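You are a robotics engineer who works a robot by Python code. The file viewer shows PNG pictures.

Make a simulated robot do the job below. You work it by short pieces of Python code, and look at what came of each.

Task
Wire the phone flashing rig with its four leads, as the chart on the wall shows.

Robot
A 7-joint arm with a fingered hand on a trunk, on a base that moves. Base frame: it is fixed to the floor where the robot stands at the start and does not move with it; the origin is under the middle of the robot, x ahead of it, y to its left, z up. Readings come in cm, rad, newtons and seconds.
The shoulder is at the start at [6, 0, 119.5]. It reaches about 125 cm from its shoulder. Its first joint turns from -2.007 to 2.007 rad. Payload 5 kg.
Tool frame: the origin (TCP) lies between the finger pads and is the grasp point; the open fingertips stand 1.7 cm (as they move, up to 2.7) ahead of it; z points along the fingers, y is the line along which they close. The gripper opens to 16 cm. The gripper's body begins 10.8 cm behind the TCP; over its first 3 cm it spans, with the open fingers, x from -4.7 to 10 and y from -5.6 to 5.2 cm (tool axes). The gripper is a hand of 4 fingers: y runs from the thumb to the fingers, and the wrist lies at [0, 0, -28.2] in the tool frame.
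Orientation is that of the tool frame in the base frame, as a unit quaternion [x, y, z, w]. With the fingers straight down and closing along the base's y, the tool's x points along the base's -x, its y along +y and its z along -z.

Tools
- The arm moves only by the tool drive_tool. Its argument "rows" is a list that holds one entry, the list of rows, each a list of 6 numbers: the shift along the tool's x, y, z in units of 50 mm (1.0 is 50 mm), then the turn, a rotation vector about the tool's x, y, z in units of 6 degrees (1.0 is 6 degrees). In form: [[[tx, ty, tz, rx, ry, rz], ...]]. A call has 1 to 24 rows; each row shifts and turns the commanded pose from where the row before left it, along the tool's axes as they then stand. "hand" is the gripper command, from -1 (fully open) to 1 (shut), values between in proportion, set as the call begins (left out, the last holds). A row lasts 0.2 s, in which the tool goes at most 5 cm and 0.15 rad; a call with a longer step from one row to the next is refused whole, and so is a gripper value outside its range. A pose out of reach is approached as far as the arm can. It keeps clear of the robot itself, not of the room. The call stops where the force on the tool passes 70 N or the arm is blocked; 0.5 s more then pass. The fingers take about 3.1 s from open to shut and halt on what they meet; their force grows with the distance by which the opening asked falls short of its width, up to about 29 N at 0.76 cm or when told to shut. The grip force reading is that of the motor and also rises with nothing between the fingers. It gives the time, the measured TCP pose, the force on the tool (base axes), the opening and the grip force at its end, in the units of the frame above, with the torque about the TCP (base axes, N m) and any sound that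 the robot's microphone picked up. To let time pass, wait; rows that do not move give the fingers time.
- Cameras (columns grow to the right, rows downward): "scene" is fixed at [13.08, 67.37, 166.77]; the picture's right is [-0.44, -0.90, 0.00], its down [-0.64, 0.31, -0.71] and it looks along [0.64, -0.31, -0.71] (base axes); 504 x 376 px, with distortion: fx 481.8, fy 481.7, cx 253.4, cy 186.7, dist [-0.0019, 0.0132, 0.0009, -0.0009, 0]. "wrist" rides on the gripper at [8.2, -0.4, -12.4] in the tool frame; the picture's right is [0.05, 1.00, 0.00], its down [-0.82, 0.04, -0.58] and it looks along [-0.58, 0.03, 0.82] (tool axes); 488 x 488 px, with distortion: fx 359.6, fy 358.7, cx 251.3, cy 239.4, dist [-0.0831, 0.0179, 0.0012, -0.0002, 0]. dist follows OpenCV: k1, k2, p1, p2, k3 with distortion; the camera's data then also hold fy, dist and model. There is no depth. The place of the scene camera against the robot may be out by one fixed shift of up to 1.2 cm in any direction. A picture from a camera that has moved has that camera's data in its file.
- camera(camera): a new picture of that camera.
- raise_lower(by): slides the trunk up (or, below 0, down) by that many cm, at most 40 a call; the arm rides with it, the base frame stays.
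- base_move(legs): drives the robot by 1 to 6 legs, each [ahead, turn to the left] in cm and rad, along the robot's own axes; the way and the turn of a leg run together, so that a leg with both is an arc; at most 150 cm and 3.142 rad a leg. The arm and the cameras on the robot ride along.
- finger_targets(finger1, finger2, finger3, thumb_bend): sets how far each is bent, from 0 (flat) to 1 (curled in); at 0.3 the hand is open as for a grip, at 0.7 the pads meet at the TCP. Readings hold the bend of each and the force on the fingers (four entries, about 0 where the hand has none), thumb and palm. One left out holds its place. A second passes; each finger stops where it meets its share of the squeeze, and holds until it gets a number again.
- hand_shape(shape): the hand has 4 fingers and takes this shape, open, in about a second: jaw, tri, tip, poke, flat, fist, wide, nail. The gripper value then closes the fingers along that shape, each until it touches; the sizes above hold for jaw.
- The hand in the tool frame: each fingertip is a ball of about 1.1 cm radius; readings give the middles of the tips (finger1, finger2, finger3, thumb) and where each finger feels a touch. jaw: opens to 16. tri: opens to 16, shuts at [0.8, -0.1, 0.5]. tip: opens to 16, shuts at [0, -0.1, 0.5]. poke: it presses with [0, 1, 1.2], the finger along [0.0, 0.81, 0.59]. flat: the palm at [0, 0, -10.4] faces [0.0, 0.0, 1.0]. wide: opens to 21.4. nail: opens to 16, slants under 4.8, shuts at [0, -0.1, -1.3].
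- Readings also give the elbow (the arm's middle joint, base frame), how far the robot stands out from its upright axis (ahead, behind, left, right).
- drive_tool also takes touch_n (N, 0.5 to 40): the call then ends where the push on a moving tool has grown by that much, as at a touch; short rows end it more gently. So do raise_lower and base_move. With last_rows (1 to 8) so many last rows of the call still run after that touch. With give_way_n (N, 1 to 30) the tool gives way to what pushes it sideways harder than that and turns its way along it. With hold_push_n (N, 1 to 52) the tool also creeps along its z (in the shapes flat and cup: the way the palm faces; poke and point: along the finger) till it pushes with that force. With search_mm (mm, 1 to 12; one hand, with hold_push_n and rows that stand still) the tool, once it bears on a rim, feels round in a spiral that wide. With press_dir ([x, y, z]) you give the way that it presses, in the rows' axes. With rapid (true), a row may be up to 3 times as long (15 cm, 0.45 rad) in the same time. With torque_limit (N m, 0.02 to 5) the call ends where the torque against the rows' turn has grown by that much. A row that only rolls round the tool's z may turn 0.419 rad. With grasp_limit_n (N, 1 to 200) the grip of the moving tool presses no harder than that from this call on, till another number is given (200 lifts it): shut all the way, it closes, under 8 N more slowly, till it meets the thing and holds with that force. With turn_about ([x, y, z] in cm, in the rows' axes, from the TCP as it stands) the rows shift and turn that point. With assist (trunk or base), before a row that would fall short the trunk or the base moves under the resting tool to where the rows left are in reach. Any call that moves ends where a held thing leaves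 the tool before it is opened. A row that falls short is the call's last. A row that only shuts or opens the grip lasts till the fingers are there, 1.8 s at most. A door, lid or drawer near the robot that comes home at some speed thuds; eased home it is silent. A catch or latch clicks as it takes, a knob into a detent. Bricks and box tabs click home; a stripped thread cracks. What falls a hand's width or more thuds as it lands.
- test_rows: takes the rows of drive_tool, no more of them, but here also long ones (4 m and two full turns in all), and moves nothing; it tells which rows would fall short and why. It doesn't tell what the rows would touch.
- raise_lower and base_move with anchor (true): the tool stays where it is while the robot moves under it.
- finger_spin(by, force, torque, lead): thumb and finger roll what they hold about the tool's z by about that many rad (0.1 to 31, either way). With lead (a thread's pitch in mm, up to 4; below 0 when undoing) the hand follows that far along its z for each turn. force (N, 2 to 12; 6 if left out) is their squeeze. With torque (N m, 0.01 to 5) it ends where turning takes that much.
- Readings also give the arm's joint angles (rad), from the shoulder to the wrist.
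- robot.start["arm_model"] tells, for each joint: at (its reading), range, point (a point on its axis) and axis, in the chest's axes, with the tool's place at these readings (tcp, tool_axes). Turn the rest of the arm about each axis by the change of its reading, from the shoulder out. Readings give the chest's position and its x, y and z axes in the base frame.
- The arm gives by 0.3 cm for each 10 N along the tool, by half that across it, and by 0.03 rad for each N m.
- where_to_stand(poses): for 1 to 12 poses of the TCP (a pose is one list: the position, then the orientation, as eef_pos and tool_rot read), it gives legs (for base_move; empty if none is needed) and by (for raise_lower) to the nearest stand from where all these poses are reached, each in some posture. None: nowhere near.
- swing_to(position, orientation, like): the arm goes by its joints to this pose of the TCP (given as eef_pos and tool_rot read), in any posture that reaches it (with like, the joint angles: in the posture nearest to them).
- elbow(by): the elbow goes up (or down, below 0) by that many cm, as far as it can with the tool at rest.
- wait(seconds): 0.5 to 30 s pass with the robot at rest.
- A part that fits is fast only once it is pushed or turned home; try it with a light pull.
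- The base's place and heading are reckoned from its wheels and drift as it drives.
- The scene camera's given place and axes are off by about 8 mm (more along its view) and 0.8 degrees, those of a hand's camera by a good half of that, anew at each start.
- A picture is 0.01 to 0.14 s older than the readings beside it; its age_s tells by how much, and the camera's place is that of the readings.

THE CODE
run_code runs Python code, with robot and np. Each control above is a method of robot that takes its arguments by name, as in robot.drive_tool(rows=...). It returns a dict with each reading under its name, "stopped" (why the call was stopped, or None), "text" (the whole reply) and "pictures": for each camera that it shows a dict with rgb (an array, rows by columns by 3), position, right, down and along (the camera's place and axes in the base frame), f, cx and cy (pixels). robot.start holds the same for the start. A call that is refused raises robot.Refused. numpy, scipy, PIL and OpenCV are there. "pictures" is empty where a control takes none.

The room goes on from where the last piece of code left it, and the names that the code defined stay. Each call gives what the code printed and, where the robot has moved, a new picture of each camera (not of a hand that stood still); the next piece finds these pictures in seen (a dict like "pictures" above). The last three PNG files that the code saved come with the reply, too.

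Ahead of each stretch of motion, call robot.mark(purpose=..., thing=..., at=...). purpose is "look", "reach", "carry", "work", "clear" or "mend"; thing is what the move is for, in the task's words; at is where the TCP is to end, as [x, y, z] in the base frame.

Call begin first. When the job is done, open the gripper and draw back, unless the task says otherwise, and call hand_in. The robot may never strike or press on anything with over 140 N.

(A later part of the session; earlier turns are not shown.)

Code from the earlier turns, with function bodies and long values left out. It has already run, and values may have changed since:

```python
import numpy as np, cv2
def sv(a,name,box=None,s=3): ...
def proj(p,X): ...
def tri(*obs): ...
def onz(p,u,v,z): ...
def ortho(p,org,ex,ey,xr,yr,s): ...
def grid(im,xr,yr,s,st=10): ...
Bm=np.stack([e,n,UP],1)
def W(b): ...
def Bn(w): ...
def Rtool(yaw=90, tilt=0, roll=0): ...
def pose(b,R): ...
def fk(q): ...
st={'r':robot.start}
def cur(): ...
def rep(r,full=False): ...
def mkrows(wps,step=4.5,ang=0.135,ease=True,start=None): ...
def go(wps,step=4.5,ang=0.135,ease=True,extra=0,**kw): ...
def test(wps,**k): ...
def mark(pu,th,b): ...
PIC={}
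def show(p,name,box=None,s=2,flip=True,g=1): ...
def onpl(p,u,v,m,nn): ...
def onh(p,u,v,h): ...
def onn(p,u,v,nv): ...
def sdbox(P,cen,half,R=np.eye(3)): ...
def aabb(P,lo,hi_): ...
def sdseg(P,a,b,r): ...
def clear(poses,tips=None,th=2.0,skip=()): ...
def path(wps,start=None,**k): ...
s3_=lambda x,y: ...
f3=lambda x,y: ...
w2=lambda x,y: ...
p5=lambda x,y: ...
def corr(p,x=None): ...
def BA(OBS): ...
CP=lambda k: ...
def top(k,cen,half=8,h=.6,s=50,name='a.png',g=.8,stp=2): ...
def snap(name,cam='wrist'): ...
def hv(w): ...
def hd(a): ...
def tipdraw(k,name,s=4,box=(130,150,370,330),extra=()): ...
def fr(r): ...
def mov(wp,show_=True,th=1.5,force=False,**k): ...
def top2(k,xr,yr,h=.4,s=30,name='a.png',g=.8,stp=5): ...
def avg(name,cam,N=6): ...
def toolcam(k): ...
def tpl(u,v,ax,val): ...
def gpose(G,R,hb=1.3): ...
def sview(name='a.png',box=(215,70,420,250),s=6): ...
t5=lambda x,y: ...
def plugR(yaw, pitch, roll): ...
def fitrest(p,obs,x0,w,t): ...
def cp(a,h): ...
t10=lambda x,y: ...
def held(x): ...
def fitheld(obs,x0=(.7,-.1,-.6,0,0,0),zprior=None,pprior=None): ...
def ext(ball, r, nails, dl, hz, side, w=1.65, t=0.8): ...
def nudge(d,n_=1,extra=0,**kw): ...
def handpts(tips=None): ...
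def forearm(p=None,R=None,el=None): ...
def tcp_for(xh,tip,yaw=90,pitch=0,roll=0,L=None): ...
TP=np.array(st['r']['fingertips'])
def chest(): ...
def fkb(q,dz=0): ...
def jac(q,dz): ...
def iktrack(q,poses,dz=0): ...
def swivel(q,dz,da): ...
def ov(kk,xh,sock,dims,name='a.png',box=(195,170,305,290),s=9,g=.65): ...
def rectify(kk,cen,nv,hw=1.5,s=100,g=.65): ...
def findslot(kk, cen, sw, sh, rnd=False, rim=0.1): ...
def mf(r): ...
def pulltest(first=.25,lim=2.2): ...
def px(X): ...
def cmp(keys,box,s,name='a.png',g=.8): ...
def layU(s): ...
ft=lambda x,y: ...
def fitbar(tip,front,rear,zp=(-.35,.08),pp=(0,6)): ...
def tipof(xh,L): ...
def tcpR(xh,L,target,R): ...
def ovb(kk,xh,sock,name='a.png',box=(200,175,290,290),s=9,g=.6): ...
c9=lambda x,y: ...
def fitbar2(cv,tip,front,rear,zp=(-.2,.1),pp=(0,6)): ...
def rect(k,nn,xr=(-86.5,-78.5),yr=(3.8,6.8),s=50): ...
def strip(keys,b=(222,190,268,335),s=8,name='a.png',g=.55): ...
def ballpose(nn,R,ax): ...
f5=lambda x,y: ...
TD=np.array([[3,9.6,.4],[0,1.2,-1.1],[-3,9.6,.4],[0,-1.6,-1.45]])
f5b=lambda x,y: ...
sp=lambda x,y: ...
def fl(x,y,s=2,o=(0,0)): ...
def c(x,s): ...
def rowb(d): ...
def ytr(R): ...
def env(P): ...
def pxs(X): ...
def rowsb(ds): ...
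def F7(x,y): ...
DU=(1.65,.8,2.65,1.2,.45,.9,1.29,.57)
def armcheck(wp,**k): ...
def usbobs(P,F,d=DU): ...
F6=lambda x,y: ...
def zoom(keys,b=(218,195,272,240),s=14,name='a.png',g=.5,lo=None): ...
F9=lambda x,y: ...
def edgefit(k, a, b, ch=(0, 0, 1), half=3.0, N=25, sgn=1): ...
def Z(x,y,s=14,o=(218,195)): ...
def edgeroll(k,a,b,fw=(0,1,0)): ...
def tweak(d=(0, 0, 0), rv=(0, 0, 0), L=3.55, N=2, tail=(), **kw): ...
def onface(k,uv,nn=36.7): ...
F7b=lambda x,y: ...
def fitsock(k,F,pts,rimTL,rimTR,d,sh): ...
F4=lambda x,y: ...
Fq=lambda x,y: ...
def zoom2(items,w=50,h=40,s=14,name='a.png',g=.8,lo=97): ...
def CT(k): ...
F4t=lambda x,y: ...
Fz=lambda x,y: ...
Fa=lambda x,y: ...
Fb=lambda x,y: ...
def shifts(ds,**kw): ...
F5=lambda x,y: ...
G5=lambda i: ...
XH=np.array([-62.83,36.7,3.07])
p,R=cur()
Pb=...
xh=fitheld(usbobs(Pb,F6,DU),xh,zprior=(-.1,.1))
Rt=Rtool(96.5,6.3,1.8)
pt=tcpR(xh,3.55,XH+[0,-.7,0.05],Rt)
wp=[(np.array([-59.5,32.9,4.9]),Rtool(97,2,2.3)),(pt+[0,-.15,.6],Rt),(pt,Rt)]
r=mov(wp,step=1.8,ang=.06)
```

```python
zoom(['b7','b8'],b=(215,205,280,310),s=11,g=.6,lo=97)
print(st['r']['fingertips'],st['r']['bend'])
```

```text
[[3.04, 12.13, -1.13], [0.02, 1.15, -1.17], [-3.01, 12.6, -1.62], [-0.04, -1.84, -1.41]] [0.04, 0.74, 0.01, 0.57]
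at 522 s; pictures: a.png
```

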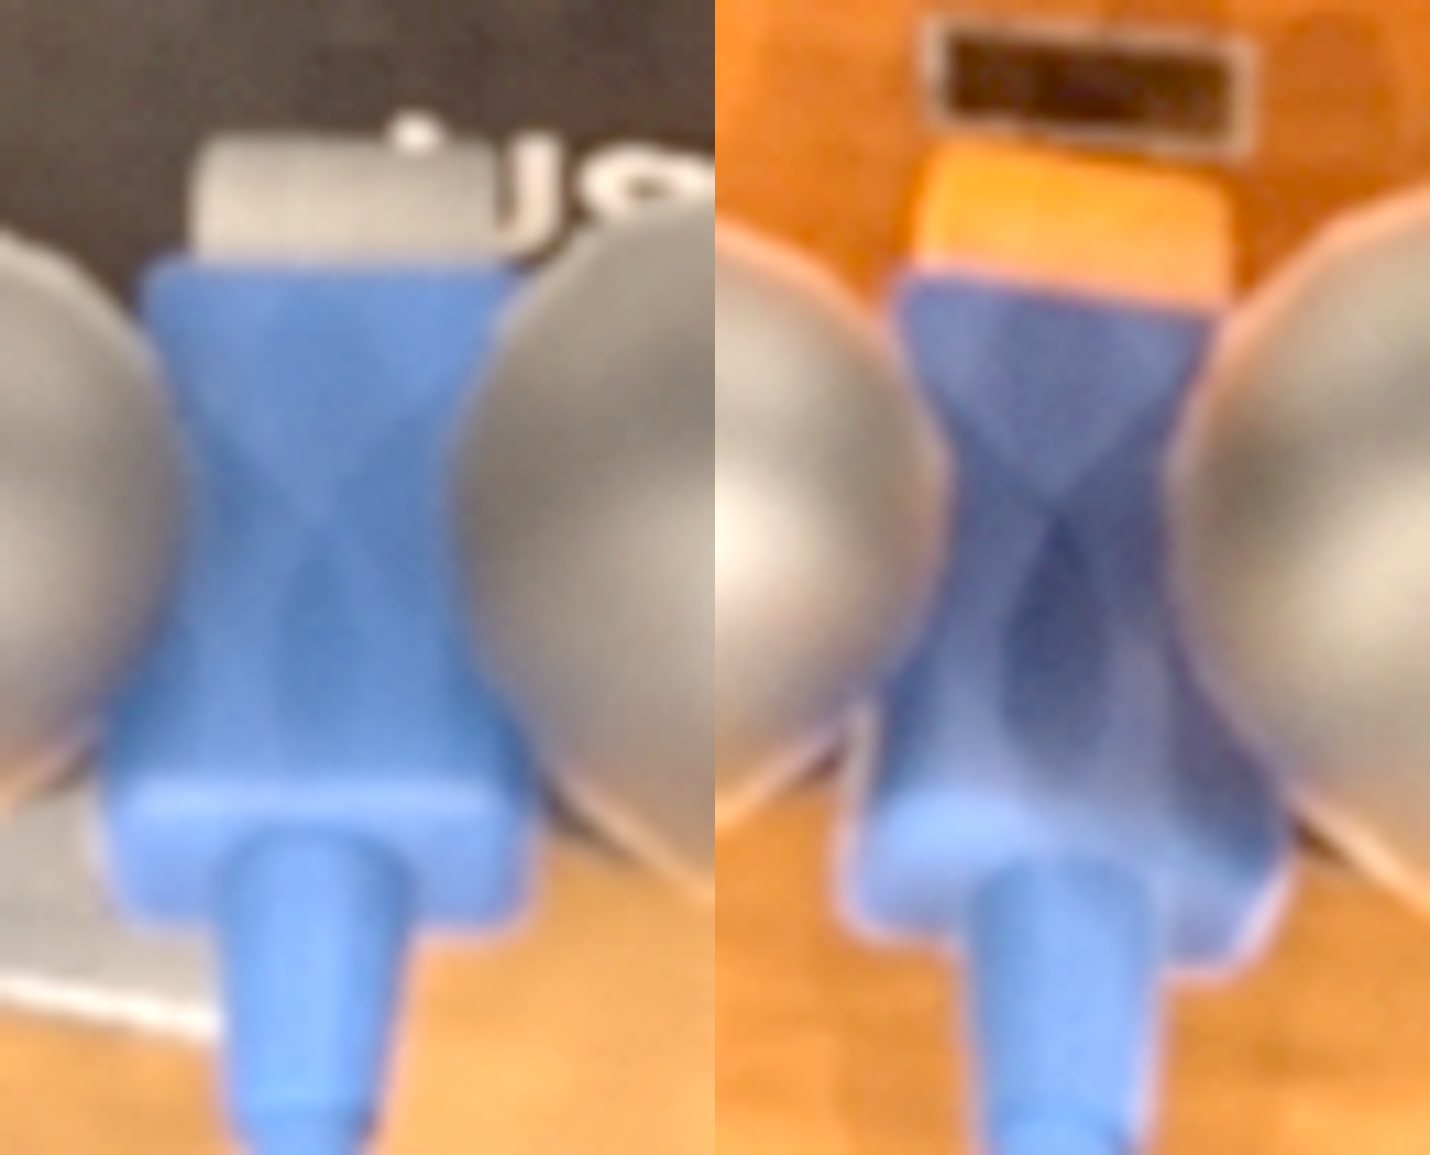

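```python
Fc=lambda x,y:(487-(215+(x-715)/11-.5),487-(205+y/11-.5))
Pb=dict(tTL=(930,138),tTR=(1230,182),fTL=(890,268),rTL=(848,795),rTR=(1295,858),rBL=(838,935),rBR=(1255,990))
xh=fitheld(usbobs(Pb,Fc,DU),xh,zprior=(.05,.1));print(tipof(xh,3.55))
p,R=cur();Rb=Bm.T@R@held(xh)[1];print('tip',p+Bm.T@R@tipof(xh,3.55),Rb[:,0],Rb[:,1])
a,b,s_=edgefit('b8',(234,229.3),(258,232.8),ch=(-1,0,1),sgn=1,half=3);print('body front',a,b,s_,edgeroll('b8',a,b,Rb[:,0]))
a,b,s_=edgefit('b8',(238,207.3),(259,209),ch=(1,1,1),sgn=-1,half=2);print('rim',a,b,s_,edgeroll('b8',a,b))
print(findslot('b8',XH,1.29,.57))
for ro in(2,-2,-5,-8):
    Rt=Rtool(97,6,ro);print(ro,[{k:v[:2] for k,v in clear([(tcpR(xh,3.55,XH+[0,dep,0],Rt),Rt)],th=.8).items()} for dep in(-.6,.4)])
```

```text
held [ 0.9  -0.36  0.01  1.   -5.27  8.2 ] sd [0.05 0.01 0.09 0.37 0.67 1.07] rms 0.7161507246969369
[-2.63 -0.3   0.34]
tip [-62.89  35.95   3.14] [-0.13  0.99  0.02] [-0.98 -0.13  0.18]
body front [234.13 228.42] [258.06 232.38] 0.06861438683816588 -13.057832387616509
rim [237.97 207.7 ] [258.95 209.57] 0.0518777999247403 0.18300100692519544
(array([-62.89,  36.7 ,   2.97]), array([238.66, 274.7 ]), 0.7664806842803955)
2 [{}, {'cradle': (-0.14, 'f3'), 'flasher': (-0.07, 'f3'), 'computer': (0.51, 'th')}]
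-2 [{'pDATA': (0.02, 'f3')}, {'cradle': (-0.12, 'f3'), 'flasher': (-0.16, 'f3'), 'computer': (0.56, 'th'), 'pDATA': (0.02, 'f3')}]
-5 [{'strut': (0.4, 'cam'), 'pDATA': (-0.55, 'f3')}, {'strut': (0.77, 'cam'), 'cradle': (-0.12, 'f3'), 'flasher': (-0.16, 'f3'), 'computer': (0.62, 'th'), 'pDATA': (-0.55, 'f3')}]
-8 [{'strut': (-0.29, 'cam'), 'pDATA': (-0.68, 'f3')}, {'strut': (0.17, 'cam'), 'cradle': (-0.11, 'f3'), 'flasher': (-0.13, 'f3'), 'computer': (0.66, 'th'), 'pDATA': (-0.68, 'f3')}]
at 522 s; pictures: none, as the robot has not moved
```

```python
ks=list(PIC);print([(k,PIC[k]['tcp'][0].round(1).tolist(),np.round(ytr(PIC[k]['tcp'][1])).tolist()) if 'tcp' in PIC[k] else k for k in ks[:127]])
strip(['b4','b5','w3','w4'],(190,170,300,335),4,g=.65)
```

```text
[('pile0', [-23.0, 5.5, 27.0], [52.0, 0.0, 0.0]), 's1', ('w0', [-30.7, -16.5, 27.0], [43.0, 0.0, 0.0]), 's0', ('hi', [-80.0, 13.7, 36.8], [90.0, 0.0, 0.0]), 's2', ('L1', [-90.9, 32.2, 11.1], [90.0, -0.0, 0.0]), ('L2', [-71.1, 36.1, 15.7], [90.0, -0.0, -0.0]), ('L3', [-45.0, 31.4, 12.8], [120.0, 0.0, 0.0]), ('s3', [-45.0, 31.4, 12.8], [120.0, 0.0, 0.0]), ('R1', [-37.6, 30.8, 4.3], [167.0, 8.0, 0.0]), ('R2', [-37.6, 30.8, 4.3], [167.0, 8.0, 0.0]), ('R3', [-38.2, 31.3, 2.1], [167.0, 8.0, -0.0]), ('R4', [-38.1, 31.5, 2.1], [168.0, 8.0, -0.0]), ('R5', [-38.2, 31.6, 2.9], [168.0, 8.0, -0.0]), ('R6', [-38.2, 31.5, 4.9], [168.0, 8.0, 3.0]), ('R7', [-38.4, 31.5, 0.0], [169.0, 8.0, 2.0]), ('R8', [-38.4, 31.3, 0.0], [169.0, 8.0, 3.0]), ('R9', [-38.3, 31.5, 1.9], [169.0, 8.0, 2.0]), ('R10', [-38.3, 31.5, 1.9], [169.0, 8.0, 2.0]), ('s', [-68.4, 32.4, 5.5], [95.0, -1.0, 5.0]), ('s4', [-66.2, 36.3, 13.2], [98.0, -0.0, -1.0]), ('R11', [-61.0, 32.1, 2.0], [100.0, -3.0, 4.0]), ('R12', [-61.0, 32.1, 2.0], [100.0, -3.0, 4.0]), ('P1',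 [-35.0, 29.8, 18.9], [40.0, -0.0, 0.0]), ('s5', [-35.0, 29.8, 18.9], [40.0, -0.0, 0.0]), ('W1', [-23.8, 38.6, 2.1], [41.0, 4.0, 5.0]), ('W2', [-24.1, 38.4, 0.2], [41.0, 4.0, 5.0]), ('W3', [-24.3, 38.4, -0.0], [41.0, 4.0, 5.0]), ('W4', [-23.7, 38.2, 2.0], [41.0, 4.0, 5.0]), ('w', [-25.0, 42.2, 17.1], [85.0, -0.0, 0.0]), ('W5', [-20.2, 41.4, 48.0], [85.0, 0.0, 0.0]), ('W6', [-75.9, 31.4, 2.5], [96.0, 5.0, 3.0]), ('W7', [-75.2, 31.4, 1.0], [96.0, 6.0, 5.0]), ('W8', [-73.2, 32.1, 0.7], [96.0, 6.0, 5.0]), ('W9', [-74.8, 31.8, 1.4], [96.0, 6.0, 5.0]), ('W10', [-75.9, 31.5, 1.8], [103.0, 9.0, 2.0]), ('W11', [-74.9, 32.1, 0.9], [103.0, 9.0, 2.0]), ('W12', [-74.6, 31.7, 0.8], [103.0, 9.0, 2.0]), ('W13', [-74.6, 31.8, 0.9], [103.0, 7.0, 1.0]), ('W14', [-75.0, 31.7, -0.1], [102.0, 5.0, 1.0]), ('W15', [-75.0, 31.7, 0.1], [102.0, 5.0, 2.0]), ('W16', [-75.0, 31.6, 2.5], [102.0, 5.0, 1.0]), ('W17', [-75.1, 31.7, 1.6], [102.0, 5.0, 0.0]), ('W18', [-75.1, 31.8, 2.9], [104.0, 5.0, 0.0]), ('W19', [-80.9, 33.2, 2.9], [93.0, 4.0, 41.0]), ('W20', [-81.6, 33.8, 3.2], [94.0, 4.0, 41.0]), ('W21', [-81.3, 33.7, 3.3], [94.0, 4.0, 41.0]), ('W22', [-81.4, 34.8, 3.1], [93.0, 4.0, 41.0]), ('W23', [-81.4, 34.8, 3.1], [93.0, 4.0, 41.0]), ('b1', [-16.4, 23.2, 2.9], [81.0, 3.0, 3.0]), ('sb1', [-43.0, 31.1, 18.8], [85.0, -12.0, 0.0]), ('b2', [-16.7, 23.3, 0.0], [82.0, 3.0, 3.0]), ('sb2', [-35.9, 37.2, 14.4], [78.0, -0.0, -0.0]), ('y1', [-45.9, 34.1, 14.1], [112.0, -2.0, 3.0]), ('y2', [-52.2, 28.0, 2.7], [204.0, 9.0, 0.0]), ('y3', [-52.1, 28.3, 0.7], [204.0, 9.0, 0.0]), ('y4', [-52.0, 28.5, 0.6], [204.0, 9.0, 1.0]), ('s6', [-8.1, 32.1, 8.8], [-0.0, 10.0, 2.0]), ('y5', [-51.7, 28.4, 4.2], [200.0, 8.0, 0.0]), ('y6', [-77.1, 31.9, 4.3], [95.0, 9.0, 3.0]), ('h1', [-29.0, 32.9, 15.2], [88.0, -5.0, 0.0]), ('sh1',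 [-29.0, 32.9, 15.2], [88.0, -5.0, 0.0]), ('b3', [-16.8, 23.4, 0.3], [82.0, 3.0, 4.0]), ('b4', [-24.2, 45.9, 0.2], [89.0, 12.0, 3.0]), ('b5', [-24.2, 45.9, 0.3], [89.0, 12.0, 4.0]), ('sh2', [-40.3, 35.1, 11.3], [148.0, 15.0, 8.0]), ('h3', [-41.5, 33.0, 10.3], [98.0, -10.0, 7.0]), ('sh3', [-41.5, 33.0, 10.3], [98.0, -10.0, 7.0]), ('sh4', [-21.0, 34.1, 25.1], [18.0, 22.0, -0.0]), ('sh5', [-16.9, 35.6, 36.0], [14.0, 28.0, 0.0]), ('sh6', [-12.2, 38.2, 21.2], [35.0, 15.0, 2.0]), ('sh7', [-30.1, 39.0, 11.2], [105.0, -10.0, 5.0]), ('sh8', [-41.5, 35.2, 12.5], [115.0, -0.0, 6.0]), ('sh9', [-56.0, 38.4, 13.5], [130.0, 2.0, 4.0]), ('sh10', [-66.1, 38.9, 14.5], [135.0, 2.0, 4.0]), ('sh11', [-29.1, 34.8, 50.3], [91.0, 22.0, -0.0]), ('sh12', [-27.6, 35.9, 62.8], [90.0, 25.0, 0.0]), ('sh13', [-27.6, 35.9, 62.8], [90.0, 25.0, 0.0]), ('b6', [-27.6, 35.9, 62.8], [90.0, 25.0, 0.0]), ('b7', [-51.8, 33.0, 6.1], [99.0, -1.0, 3.0]), ('b8', [-62.9, 33.3, 3.2], [96.0, 6.0, 2.0]), ('h5', [-27.2, 35.0, 17.3], [90.0, -5.0, -0.0]), ('sh14', [-27.2, 35.0, 17.3], [90.0, -5.0, -0.0]), ('r1', [-31.7, 46.5, 4.6], [99.0, 18.0, 5.0]), ('r2', [-32.1, 48.1, 0.4], [99.0, 19.0, 5.0]), ('r3', [-32.3, 48.2, 0.2], [99.0, 19.0, 6.0]), ('r4', [-24.6, 36.9, 51.7], [90.0, 12.0, -0.0]), ('sh15', [-24.6, 36.9, 51.7], [90.0, 12.0, -0.0]), ('sh16', [-22.9, 36.1, 63.7], [90.0, 12.0, 0.0]), ('sh17', [-22.9, 36.1, 63.7], [90.0, 12.0, 0.0]), ('r5', [-22.9, 36.1, 63.7], [90.0, 12.0, 0.0]), ('sh18', [-22.9, 36.1, 63.7], [90.0, 12.0, 0.0]), ('r6', [-20.4, 28.0, 5.1], [92.0, 0.0, 2.0]), ('sh19', [-20.4, 28.0, 5.1], [92.0, 0.0, 2.0]), ('r7', [-20.8, 28.8, 0.3], [103.0, 8.0, 2.0]), ('r8', [-20.8, 28.8, 0.3], [104.0, 8.0, 3.0]), ('r9', [-21.0, 28.5, 3.1], [103.0, 8.0, 2.0]), ('r10', [-74.1, 35.4, 13.1], [94.0, -4.0, 12.0]), ('sh20',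 [-74.1, 35.4, 13.1], [94.0, -4.0, 12.0]), ('r11', [-85.3, 32.6, 8.2], [90.0, -4.0, 31.0]), ('r12', [-85.3, 32.8, 8.3], [90.0, -4.0, 31.0]), ('r13', [-85.3, 32.8, 8.3], [90.0, -4.0, 31.0]), ('r14', [-85.8, 33.0, 2.8], [89.0, 0.0, 38.0]), ('r15', [-85.9, 34.1, 3.0], [89.0, 0.0, 38.0]), ('r16', [-85.8, 34.6, 3.0], [89.0, 0.0, 38.0]), ('r17', [-85.8, 35.2, 3.3], [88.0, -0.0, 39.0]), ('r18', [-85.7, 32.8, 1.7], [94.0, 8.0, 2.0]), ('r19', [-85.7, 33.9, 1.6], [94.0, 8.0, 2.0]), ('r20', [-85.5, 33.4, 1.8], [98.0, 9.0, 2.0]), ('r21', [-85.4, 33.7, 1.8], [98.0, 9.0, 2.0]), ('r22', [-85.4, 33.6, 1.8], [98.0, 9.0, 2.0]), ('h6', [-40.8, 33.5, 15.0], [55.0, -3.0, 2.0]), ('sh21', [-40.8, 33.5, 15.0], [55.0, -3.0, 2.0]), ('r23', [-35.3, 36.8, 5.4], [0.0, -0.0, 6.0]), ('sh22', [-35.3, 36.8, 5.4], [0.0, -0.0, 6.0]), ('r24', [-34.5, 38.6, 2.1], [-3.0, -9.0, 6.0]), ('r26', [-34.5, 38.8, 0.4], [-3.0, -9.0, 6.0]), ('r27', [-35.7, 37.5, 3.4], [-3.0, -9.0, 6.0]), ('sh23', [-108.0, 32.0, 16.6], [98.0, -3.0, 2.0]), ('r28', [-97.9, 33.4, 2.8], [90.0, -1.0, 3.0]), ('r29', [-98.3, 34.0, 2.8], [90.0, -1.0, 3.0]), ('r30', [-98.3, 34.0, 2.8], [90.0, -1.0, 3.0]), ('r31', [-98.2, 34.5, 2.8], [90.0, -1.0, 3.0]), ('r32', [-98.1, 34.8, 2.9], [90.0, -1.0, 3.0]), ('r33', [-98.1, 34.8, 2.9], [90.0, -1.0, 3.0]), ('r34', [-98.2, 34.7, 3.1], [90.0, -1.0, 3.0])]
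at 522 s; pictures: a.png
```

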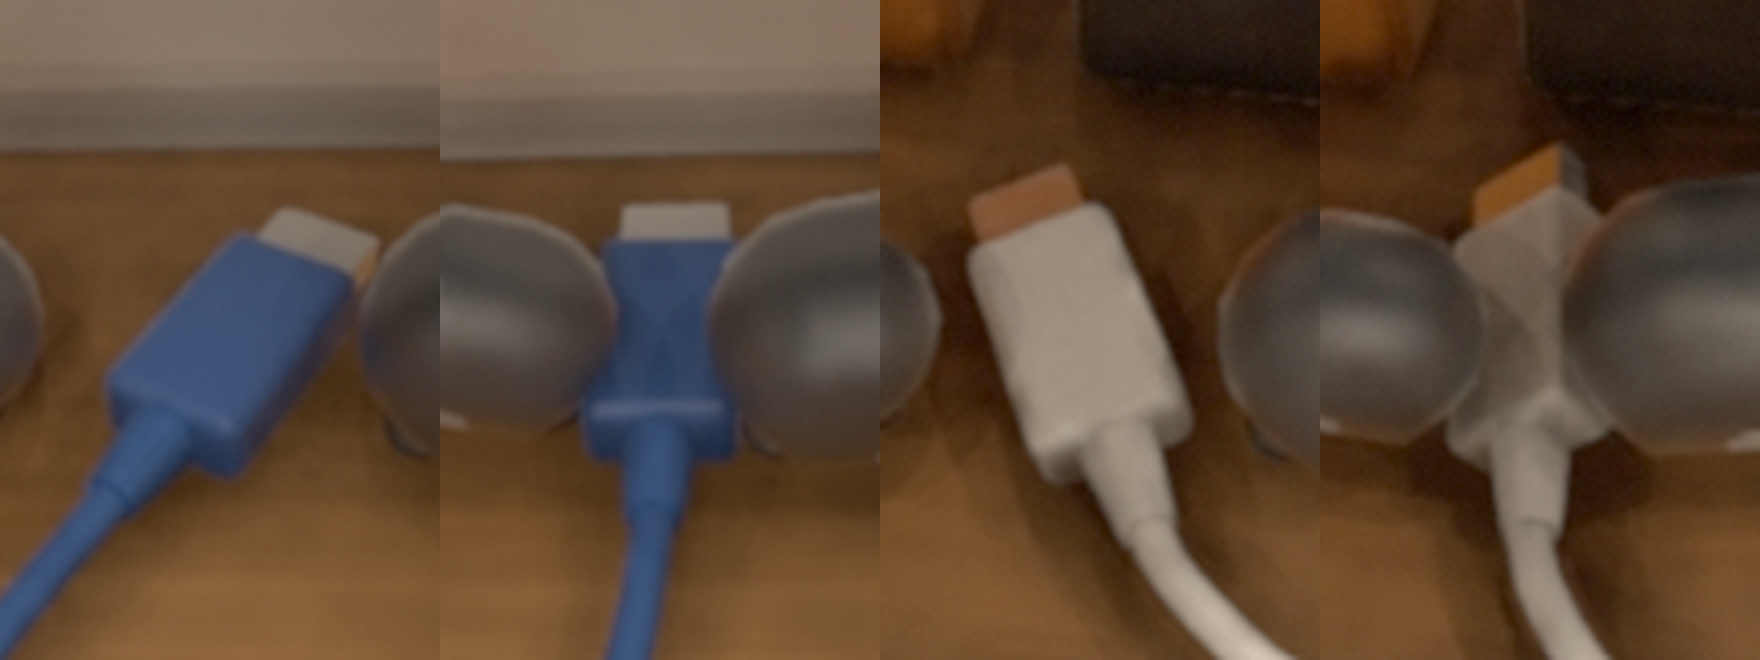

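```python
strip(['W2','W3','W4','W5','W6','W7'],(190,170,300,335),3,name='b.png',g=.65)
strip(['W10','W11','W12','W13','W14','W15'],(190,170,300,335),3,name='c.png',g=.65)
strip(['W16','W17','W18','W19','b6','w5'],(190,170,300,335),3,g=.65)
```

```text
at 522 s; pictures: b.png, c.png, a.png
```

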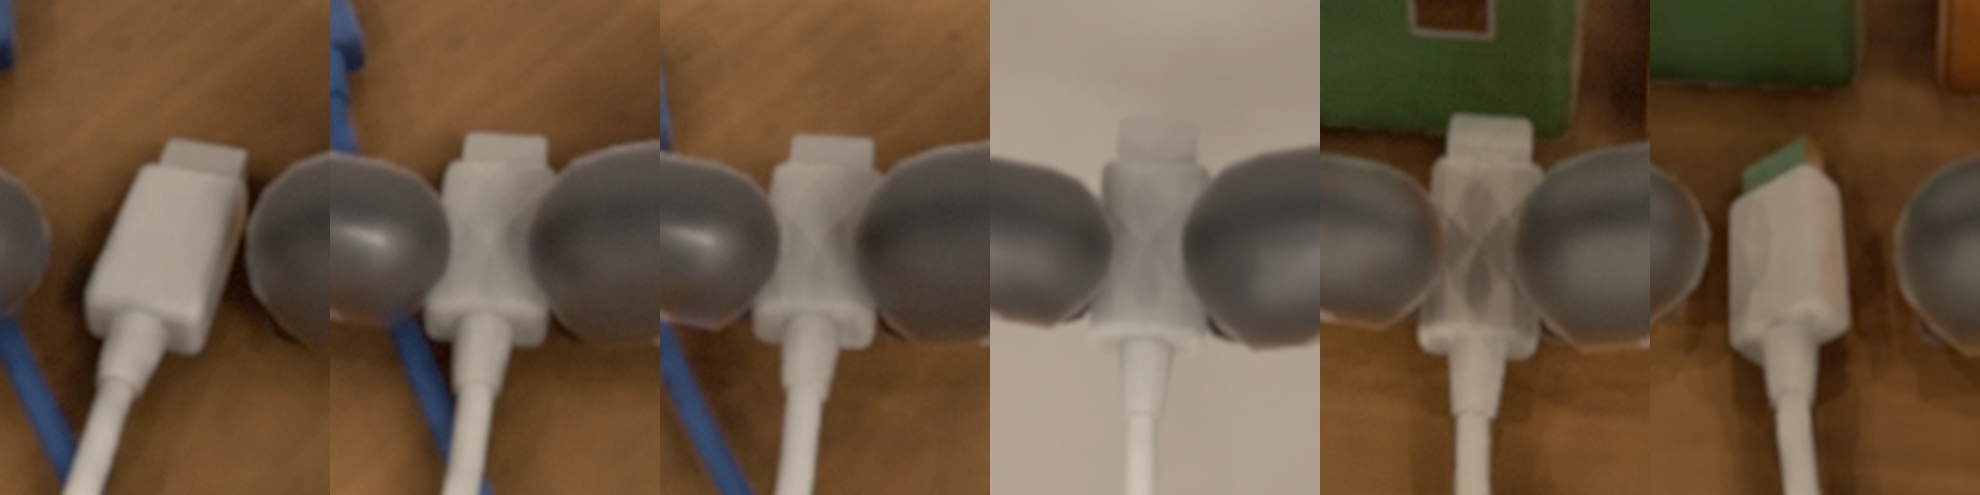

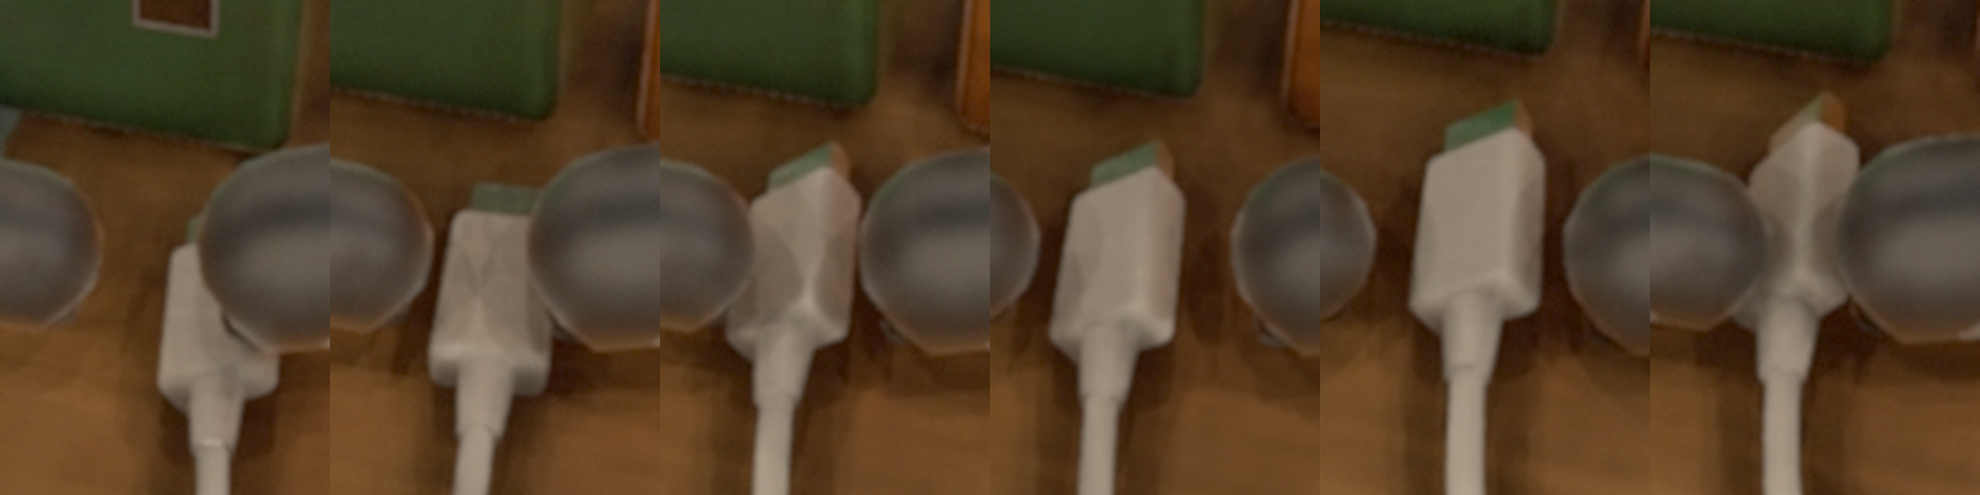

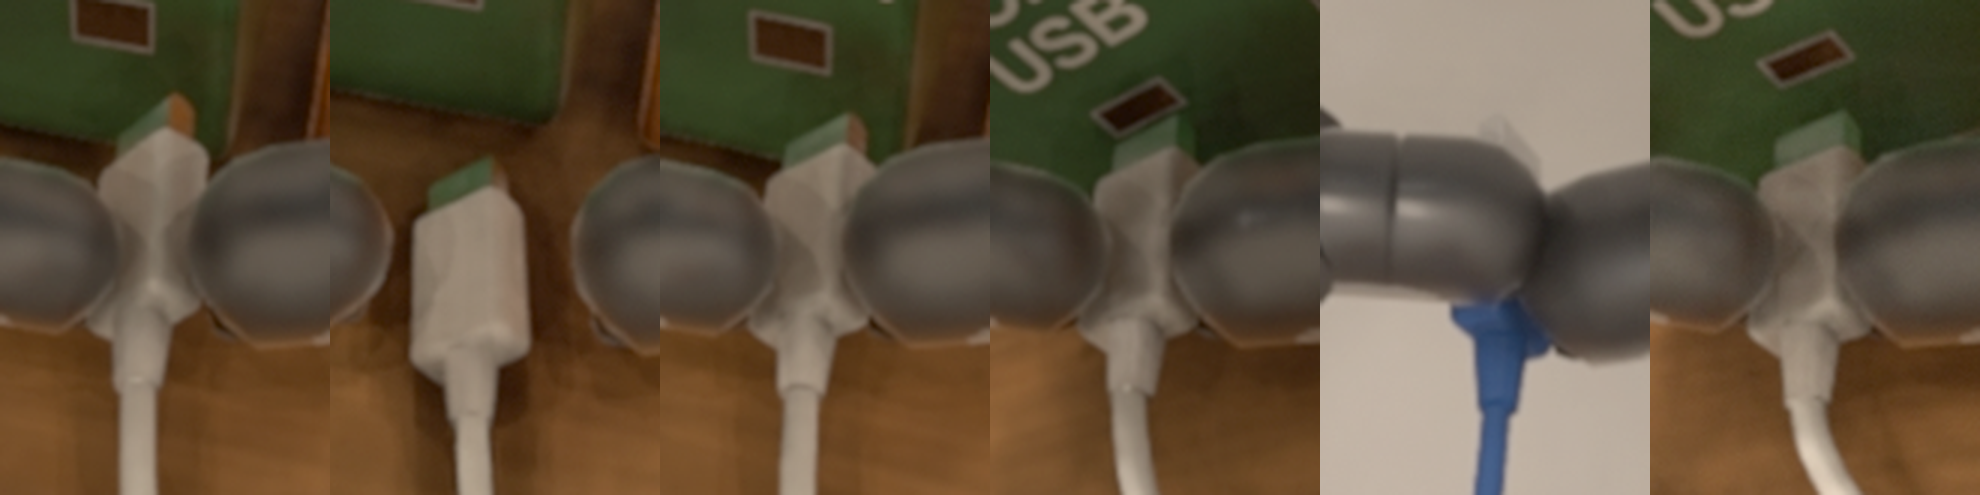

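```python
avg('s_b8','scene',6);top('s_b8',(-28,22),half=22,h=.4,s=22,name='a.png',stp=4)
top('b7',(-56,31),half=10,h=.4,s=45,name='b.png',stp=2)
Rd=Rtool(100,10,13);pd=gpose((-55.6,31.6),Rd,1.35)
wp=[(np.array([-61.5,32.9,3.9]),Rtool(97,5,6)),(np.array([-57,32.1,3.2]),Rtool(99,7,12)),(pd+[0,0,1.2],Rd),(pd,Rd)]
print(pd,clear(path(wp,step=1.8)),clear([(pd,Rd)],tips=TD),armcheck(wp,step=1.8))
for ro in(10,13,16):
  for yw,ti in((96,10),(97,10),(97,12)):
    x_=np.array([.75,-.2,-.15,0,-ti,-ro]);Rt=Rtool(yw,ti,ro)
    print(yw,ti,ro,[{k:v[:2] for k,v in clear([(tcpR(x_,3.55,XH+[0,dep,0],Rt),Rt)],th=.8,tips=TP).items()} for dep in(-.6,.5,.9)],armcheck([(tcpR(x_,3.55,XH+[0,0,0],Rt),Rt)])[0][-1])
```

```text
[-56.07  31.75   0.14] {'board': (0.83, 'cam', 9), 'strut': (0.02, 'f1', 21), 'cradle': (0.89, 'f3', 0), 'flasher': (0.94, 'f3', 0), 'computer': (1.76, 'th', 0), 'pDATA': (0.97, 'f3', 0), 'table': (-0.14, 'th', 21)} {'board': (1.98, 'wrist', 0), 'strut': (-0.13, 'f1', 0), 'table': (-0.05, 'th', 0)} ([3.0, 3.3, 3.2, 3.2, 3.7, 4.1, 3.7, 3.3], array([ 0.49,  1.23,  0.99,  1.97, -1.25,  0.67, -1.19]), array([-29.6,  -3.8,  54.6]))
96 10 10 [{}, {'cradle': (-0.27, 'f3'), 'flasher': (-0.05, 'f3')}, {'cradle': (-0.67, 'f3'), 'flasher': (-0.34, 'f3'), 'computer': (0.55, 'th')}] 1.7
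97 10 10 [{}, {'cradle': (-0.07, 'f3'), 'flasher': (0.11, 'f3')}, {'cradle': (-0.47, 'f3'), 'flasher': (-0.22, 'f3'), 'computer': (0.42, 'th')}] 1.7
97 12 10 [{'board': (0.31, 'wrist')}, {'cradle': (-0.0, 'f3'), 'flasher': (0.22, 'f3')}, {'cradle': (-0.4, 'f3'), 'flasher': (-0.1, 'f3'), 'computer': (0.55, 'th')}] 1.4
96 10 13 [{}, {'cradle': (-0.25, 'f3'), 'flasher': (0.23, 'f3')}, {'cradle': (-0.62, 'f3'), 'flasher': (0.02, 'f3'), 'computer': (0.53, 'th')}] 1.5
97 10 13 [{}, {'cradle': (-0.06, 'f3'), 'flasher': (0.36, 'f3'), 'computer': (0.8, 'th')}, {'cradle': (-0.44, 'f3'), 'flasher': (0.11, 'f3'), 'computer': (0.4, 'th')}] 1.5
97 12 13 [{'board': (0.12, 'wrist')}, {'cradle': (0.04, 'f3'), 'flasher': (0.43, 'f3')}, {'cradle': (-0.33, 'f3'), 'flasher': (0.18, 'f3'), 'computer': (0.54, 'th')}] 1.3
96 10 16 [{'board': (0.69, 'wrist')}, {'cradle': (0.09, 'f3'), 'flasher': (0.39, 'f3')}, {'cradle': (-0.12, 'f3'), 'flasher': (0.23, 'f3'), 'computer': (0.51, 'th')}] 1.5
97 10 16 [{}, {'cradle': (0.24, 'f3'), 'flasher': (0.49, 'f3'), 'computer': (0.77, 'th')}, {'cradle': (-0.02, 'f3'), 'flasher': (0.28, 'f3'), 'computer': (0.37, 'th')}] 1.6
97 12 16 [{'board': (0.04, 'wrist')}, {'cradle': (0.37, 'f3'), 'flasher': (0.59, 'f3')}, {'cradle': (0.12, 'f3'), 'flasher': (0.38, 'f3'), 'computer': (0.53, 'th')}] 1.3
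at 522 s; pictures: a.png, b.png
```

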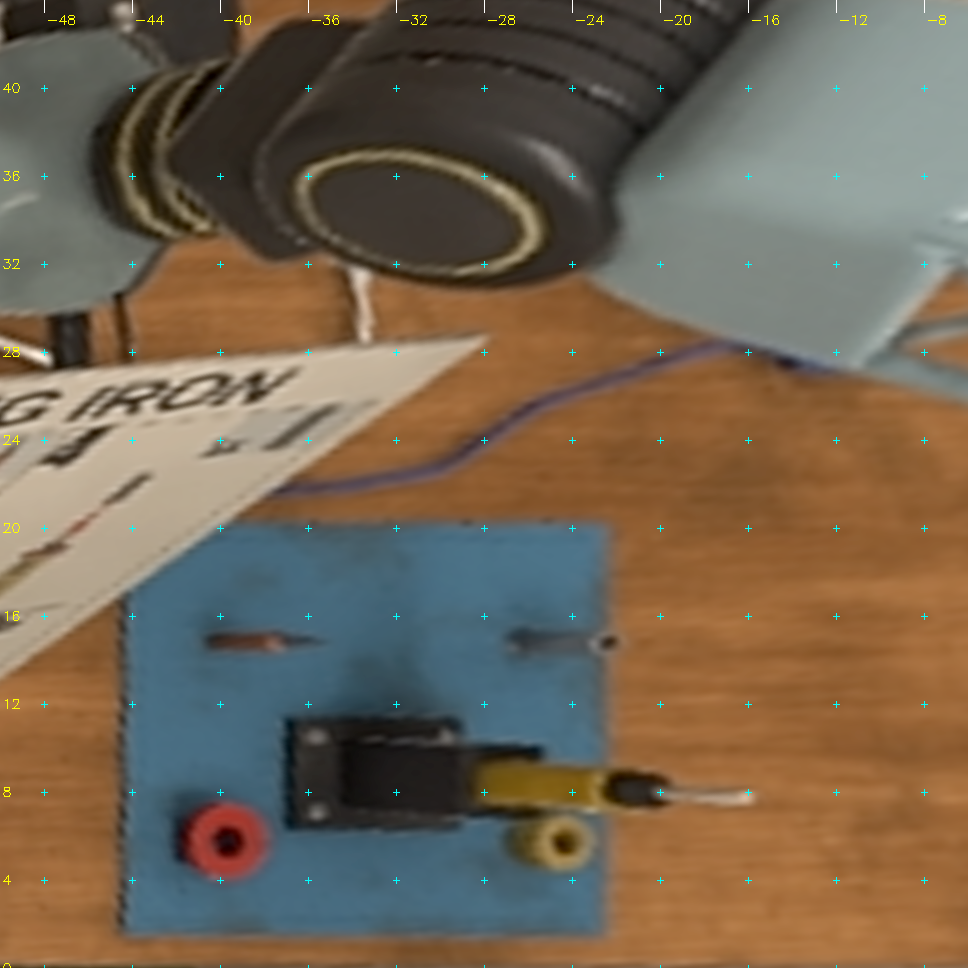

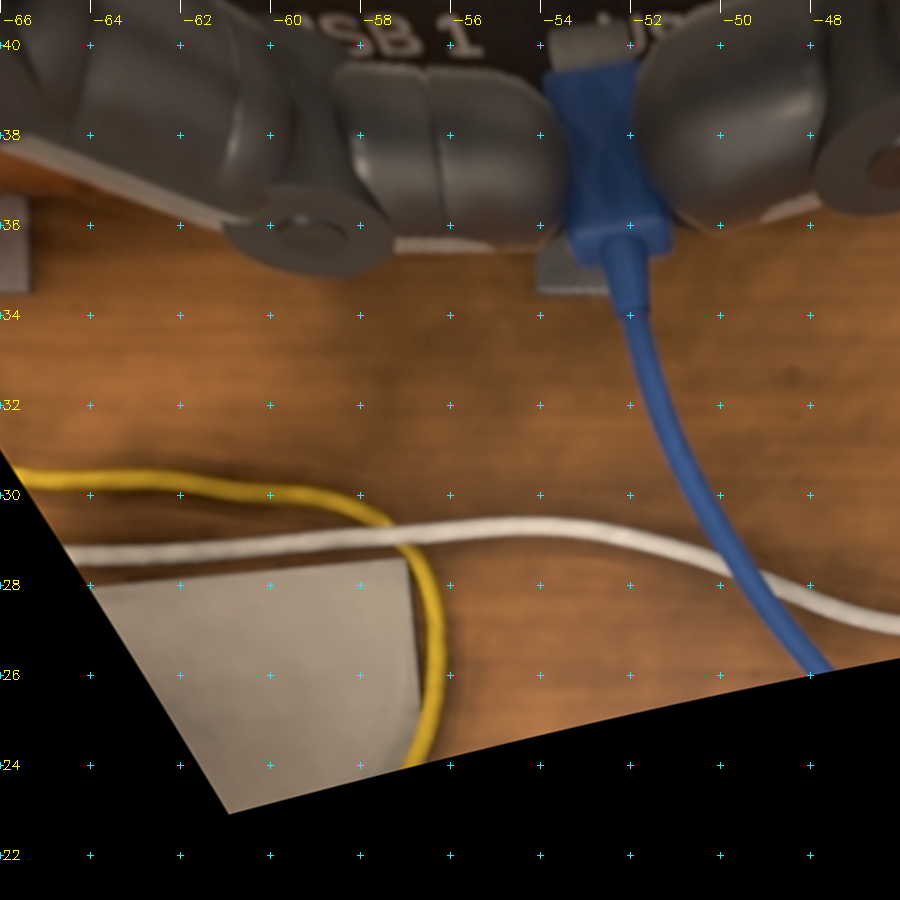

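```python
Rd=Rtool(97,10,14);pd=np.array([-56.1,32.35,1.3])
wp=[(np.array([-61.5,33.0,3.7]),Rtool(97,5,6)),(np.array([-57.3,32.6,3.0]),Rtool(97,7,12)),(pd,Rd)]
print(clear([(pd-[0,0,1.],Rd)],tips=TD),clear([(pd-[0,0,1.],Rd)]))
mark('mend','blue lead',pd-[0,0,1])
r=mov(wp,step=1.8,ang=.08)
if r and not r['stopped']:
    r=nudge([0,0,-1.0],4,touch_n=3);print(r.get('touch'),r['finger forces'])
    avg('b9','wrist',4);strip(['b8','b9'],(190,170,300,335),6,g=.65)
```

```text
{'strut': (1.01, 'f1', 0), 'flasher': (1.38, 'f3', 0), 'computer': (1.96, 'palm', 0), 'table': (0.08, 'th', 0)} {'strut': (1.19, 'f1', 0), 'computer': (1.96, 'palm', 0), 'table': (-0.01, 'th', 0)}
clear {'cradle': (0.89, 'f3', 0), 'flasher': (0.94, 'f3', 0), 'pDATA': (0.97, 'f3', 0), 'board': (1.16, 'cam', 9), 'table': (0.99, 'th', 18), 'strut': (1.43, 'f1', 18)}
t 524.2 stop None tcp [-56.13  32.41   1.26] z [-0.25  0.15 -0.96] x [ 0.08 -0.98 -0.17] F [0.5  0.05 0.2 ] w 12.83 gf 14.6
t 525.8 stop stopped in row 4: the force on the tool changed by as much as was asked; the commanded pose now lies on the row's line, as far along as the tool got tcp [-55.99  32.32   0.68] z [-0.25  0.15 -0.96] x [ 0.08 -0.98 -0.17] F [-0.27  0.29 -0.4 ] w 12.83 gf 15.6
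[None, [0.0, 0.45, -0.42], None, [-0.01, -1.12, -0.32]] [0.1, 14.9, 0.0, 0.1, 16.6, 0.1]
at 526 s; pictures: scene, wrist, a.png
```

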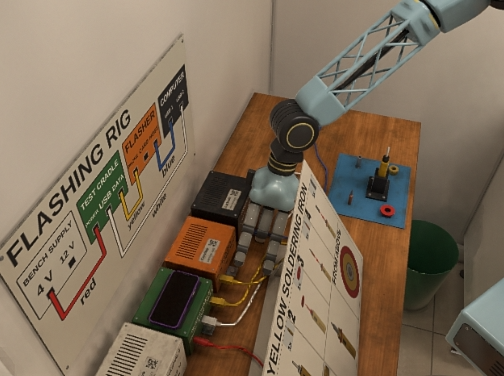

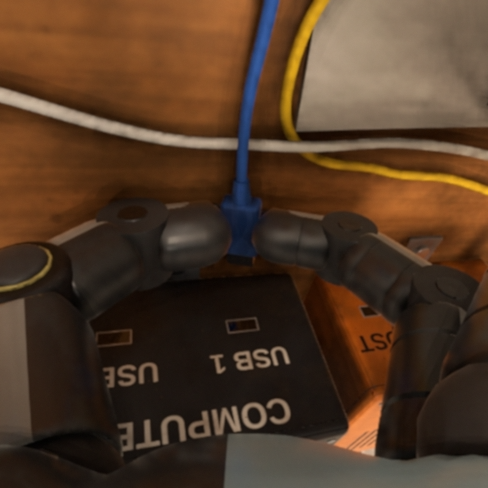

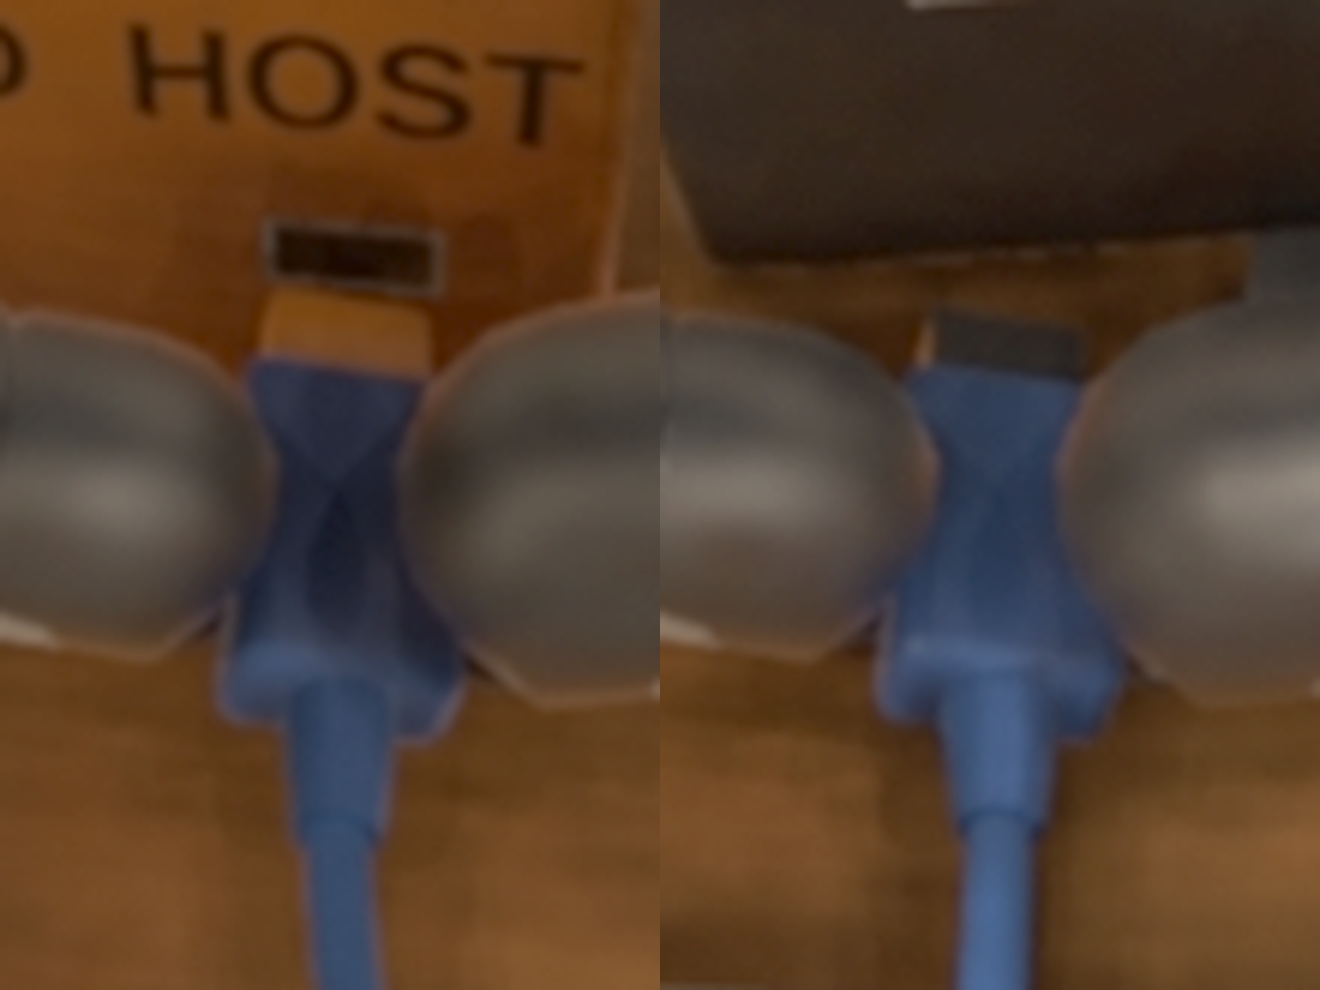

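```python
p,R=cur();dn=[float(v) for v in R.T@np.array([0,0,-1.])]
r=rep(robot.drive_tool(rows=[[[0.]*6]*6],hand=1,grasp_limit_n=4,hold_push_n=8,press_dir=dn))
print(r.get('touch'),r['fingertips'],r['finger forces'])
avg('b10','wrist',4);strip(['b9','b10'],(190,170,300,335),6,g=.65)
avg('s_b10','scene',6);top('s_b10',(-28,22),half=22,h=.4,s=22,name='b.png',stp=4)
```

```text
t 527.4 stop None tcp [-55.93  32.36   0.43] z [-0.25  0.15 -0.96] x [ 0.08 -0.98 -0.17] F [-2.11  0.22  6.6 ] w 0.83 gf 4.3
[None, [0.06, 0.7, -0.67], None, [0.41, -0.92, -0.48]] [[2.97, 10.87, -0.29], [-0.06, 1.43, -1.16], [-3.05, 10.53, -0.12], [-0.03, -1.86, -1.41]] [0.0, 7.8, 0.1, 0.1, 7.3, 0.0]
at 527 s; pictures: scene, wrist, a.png, b.png
```

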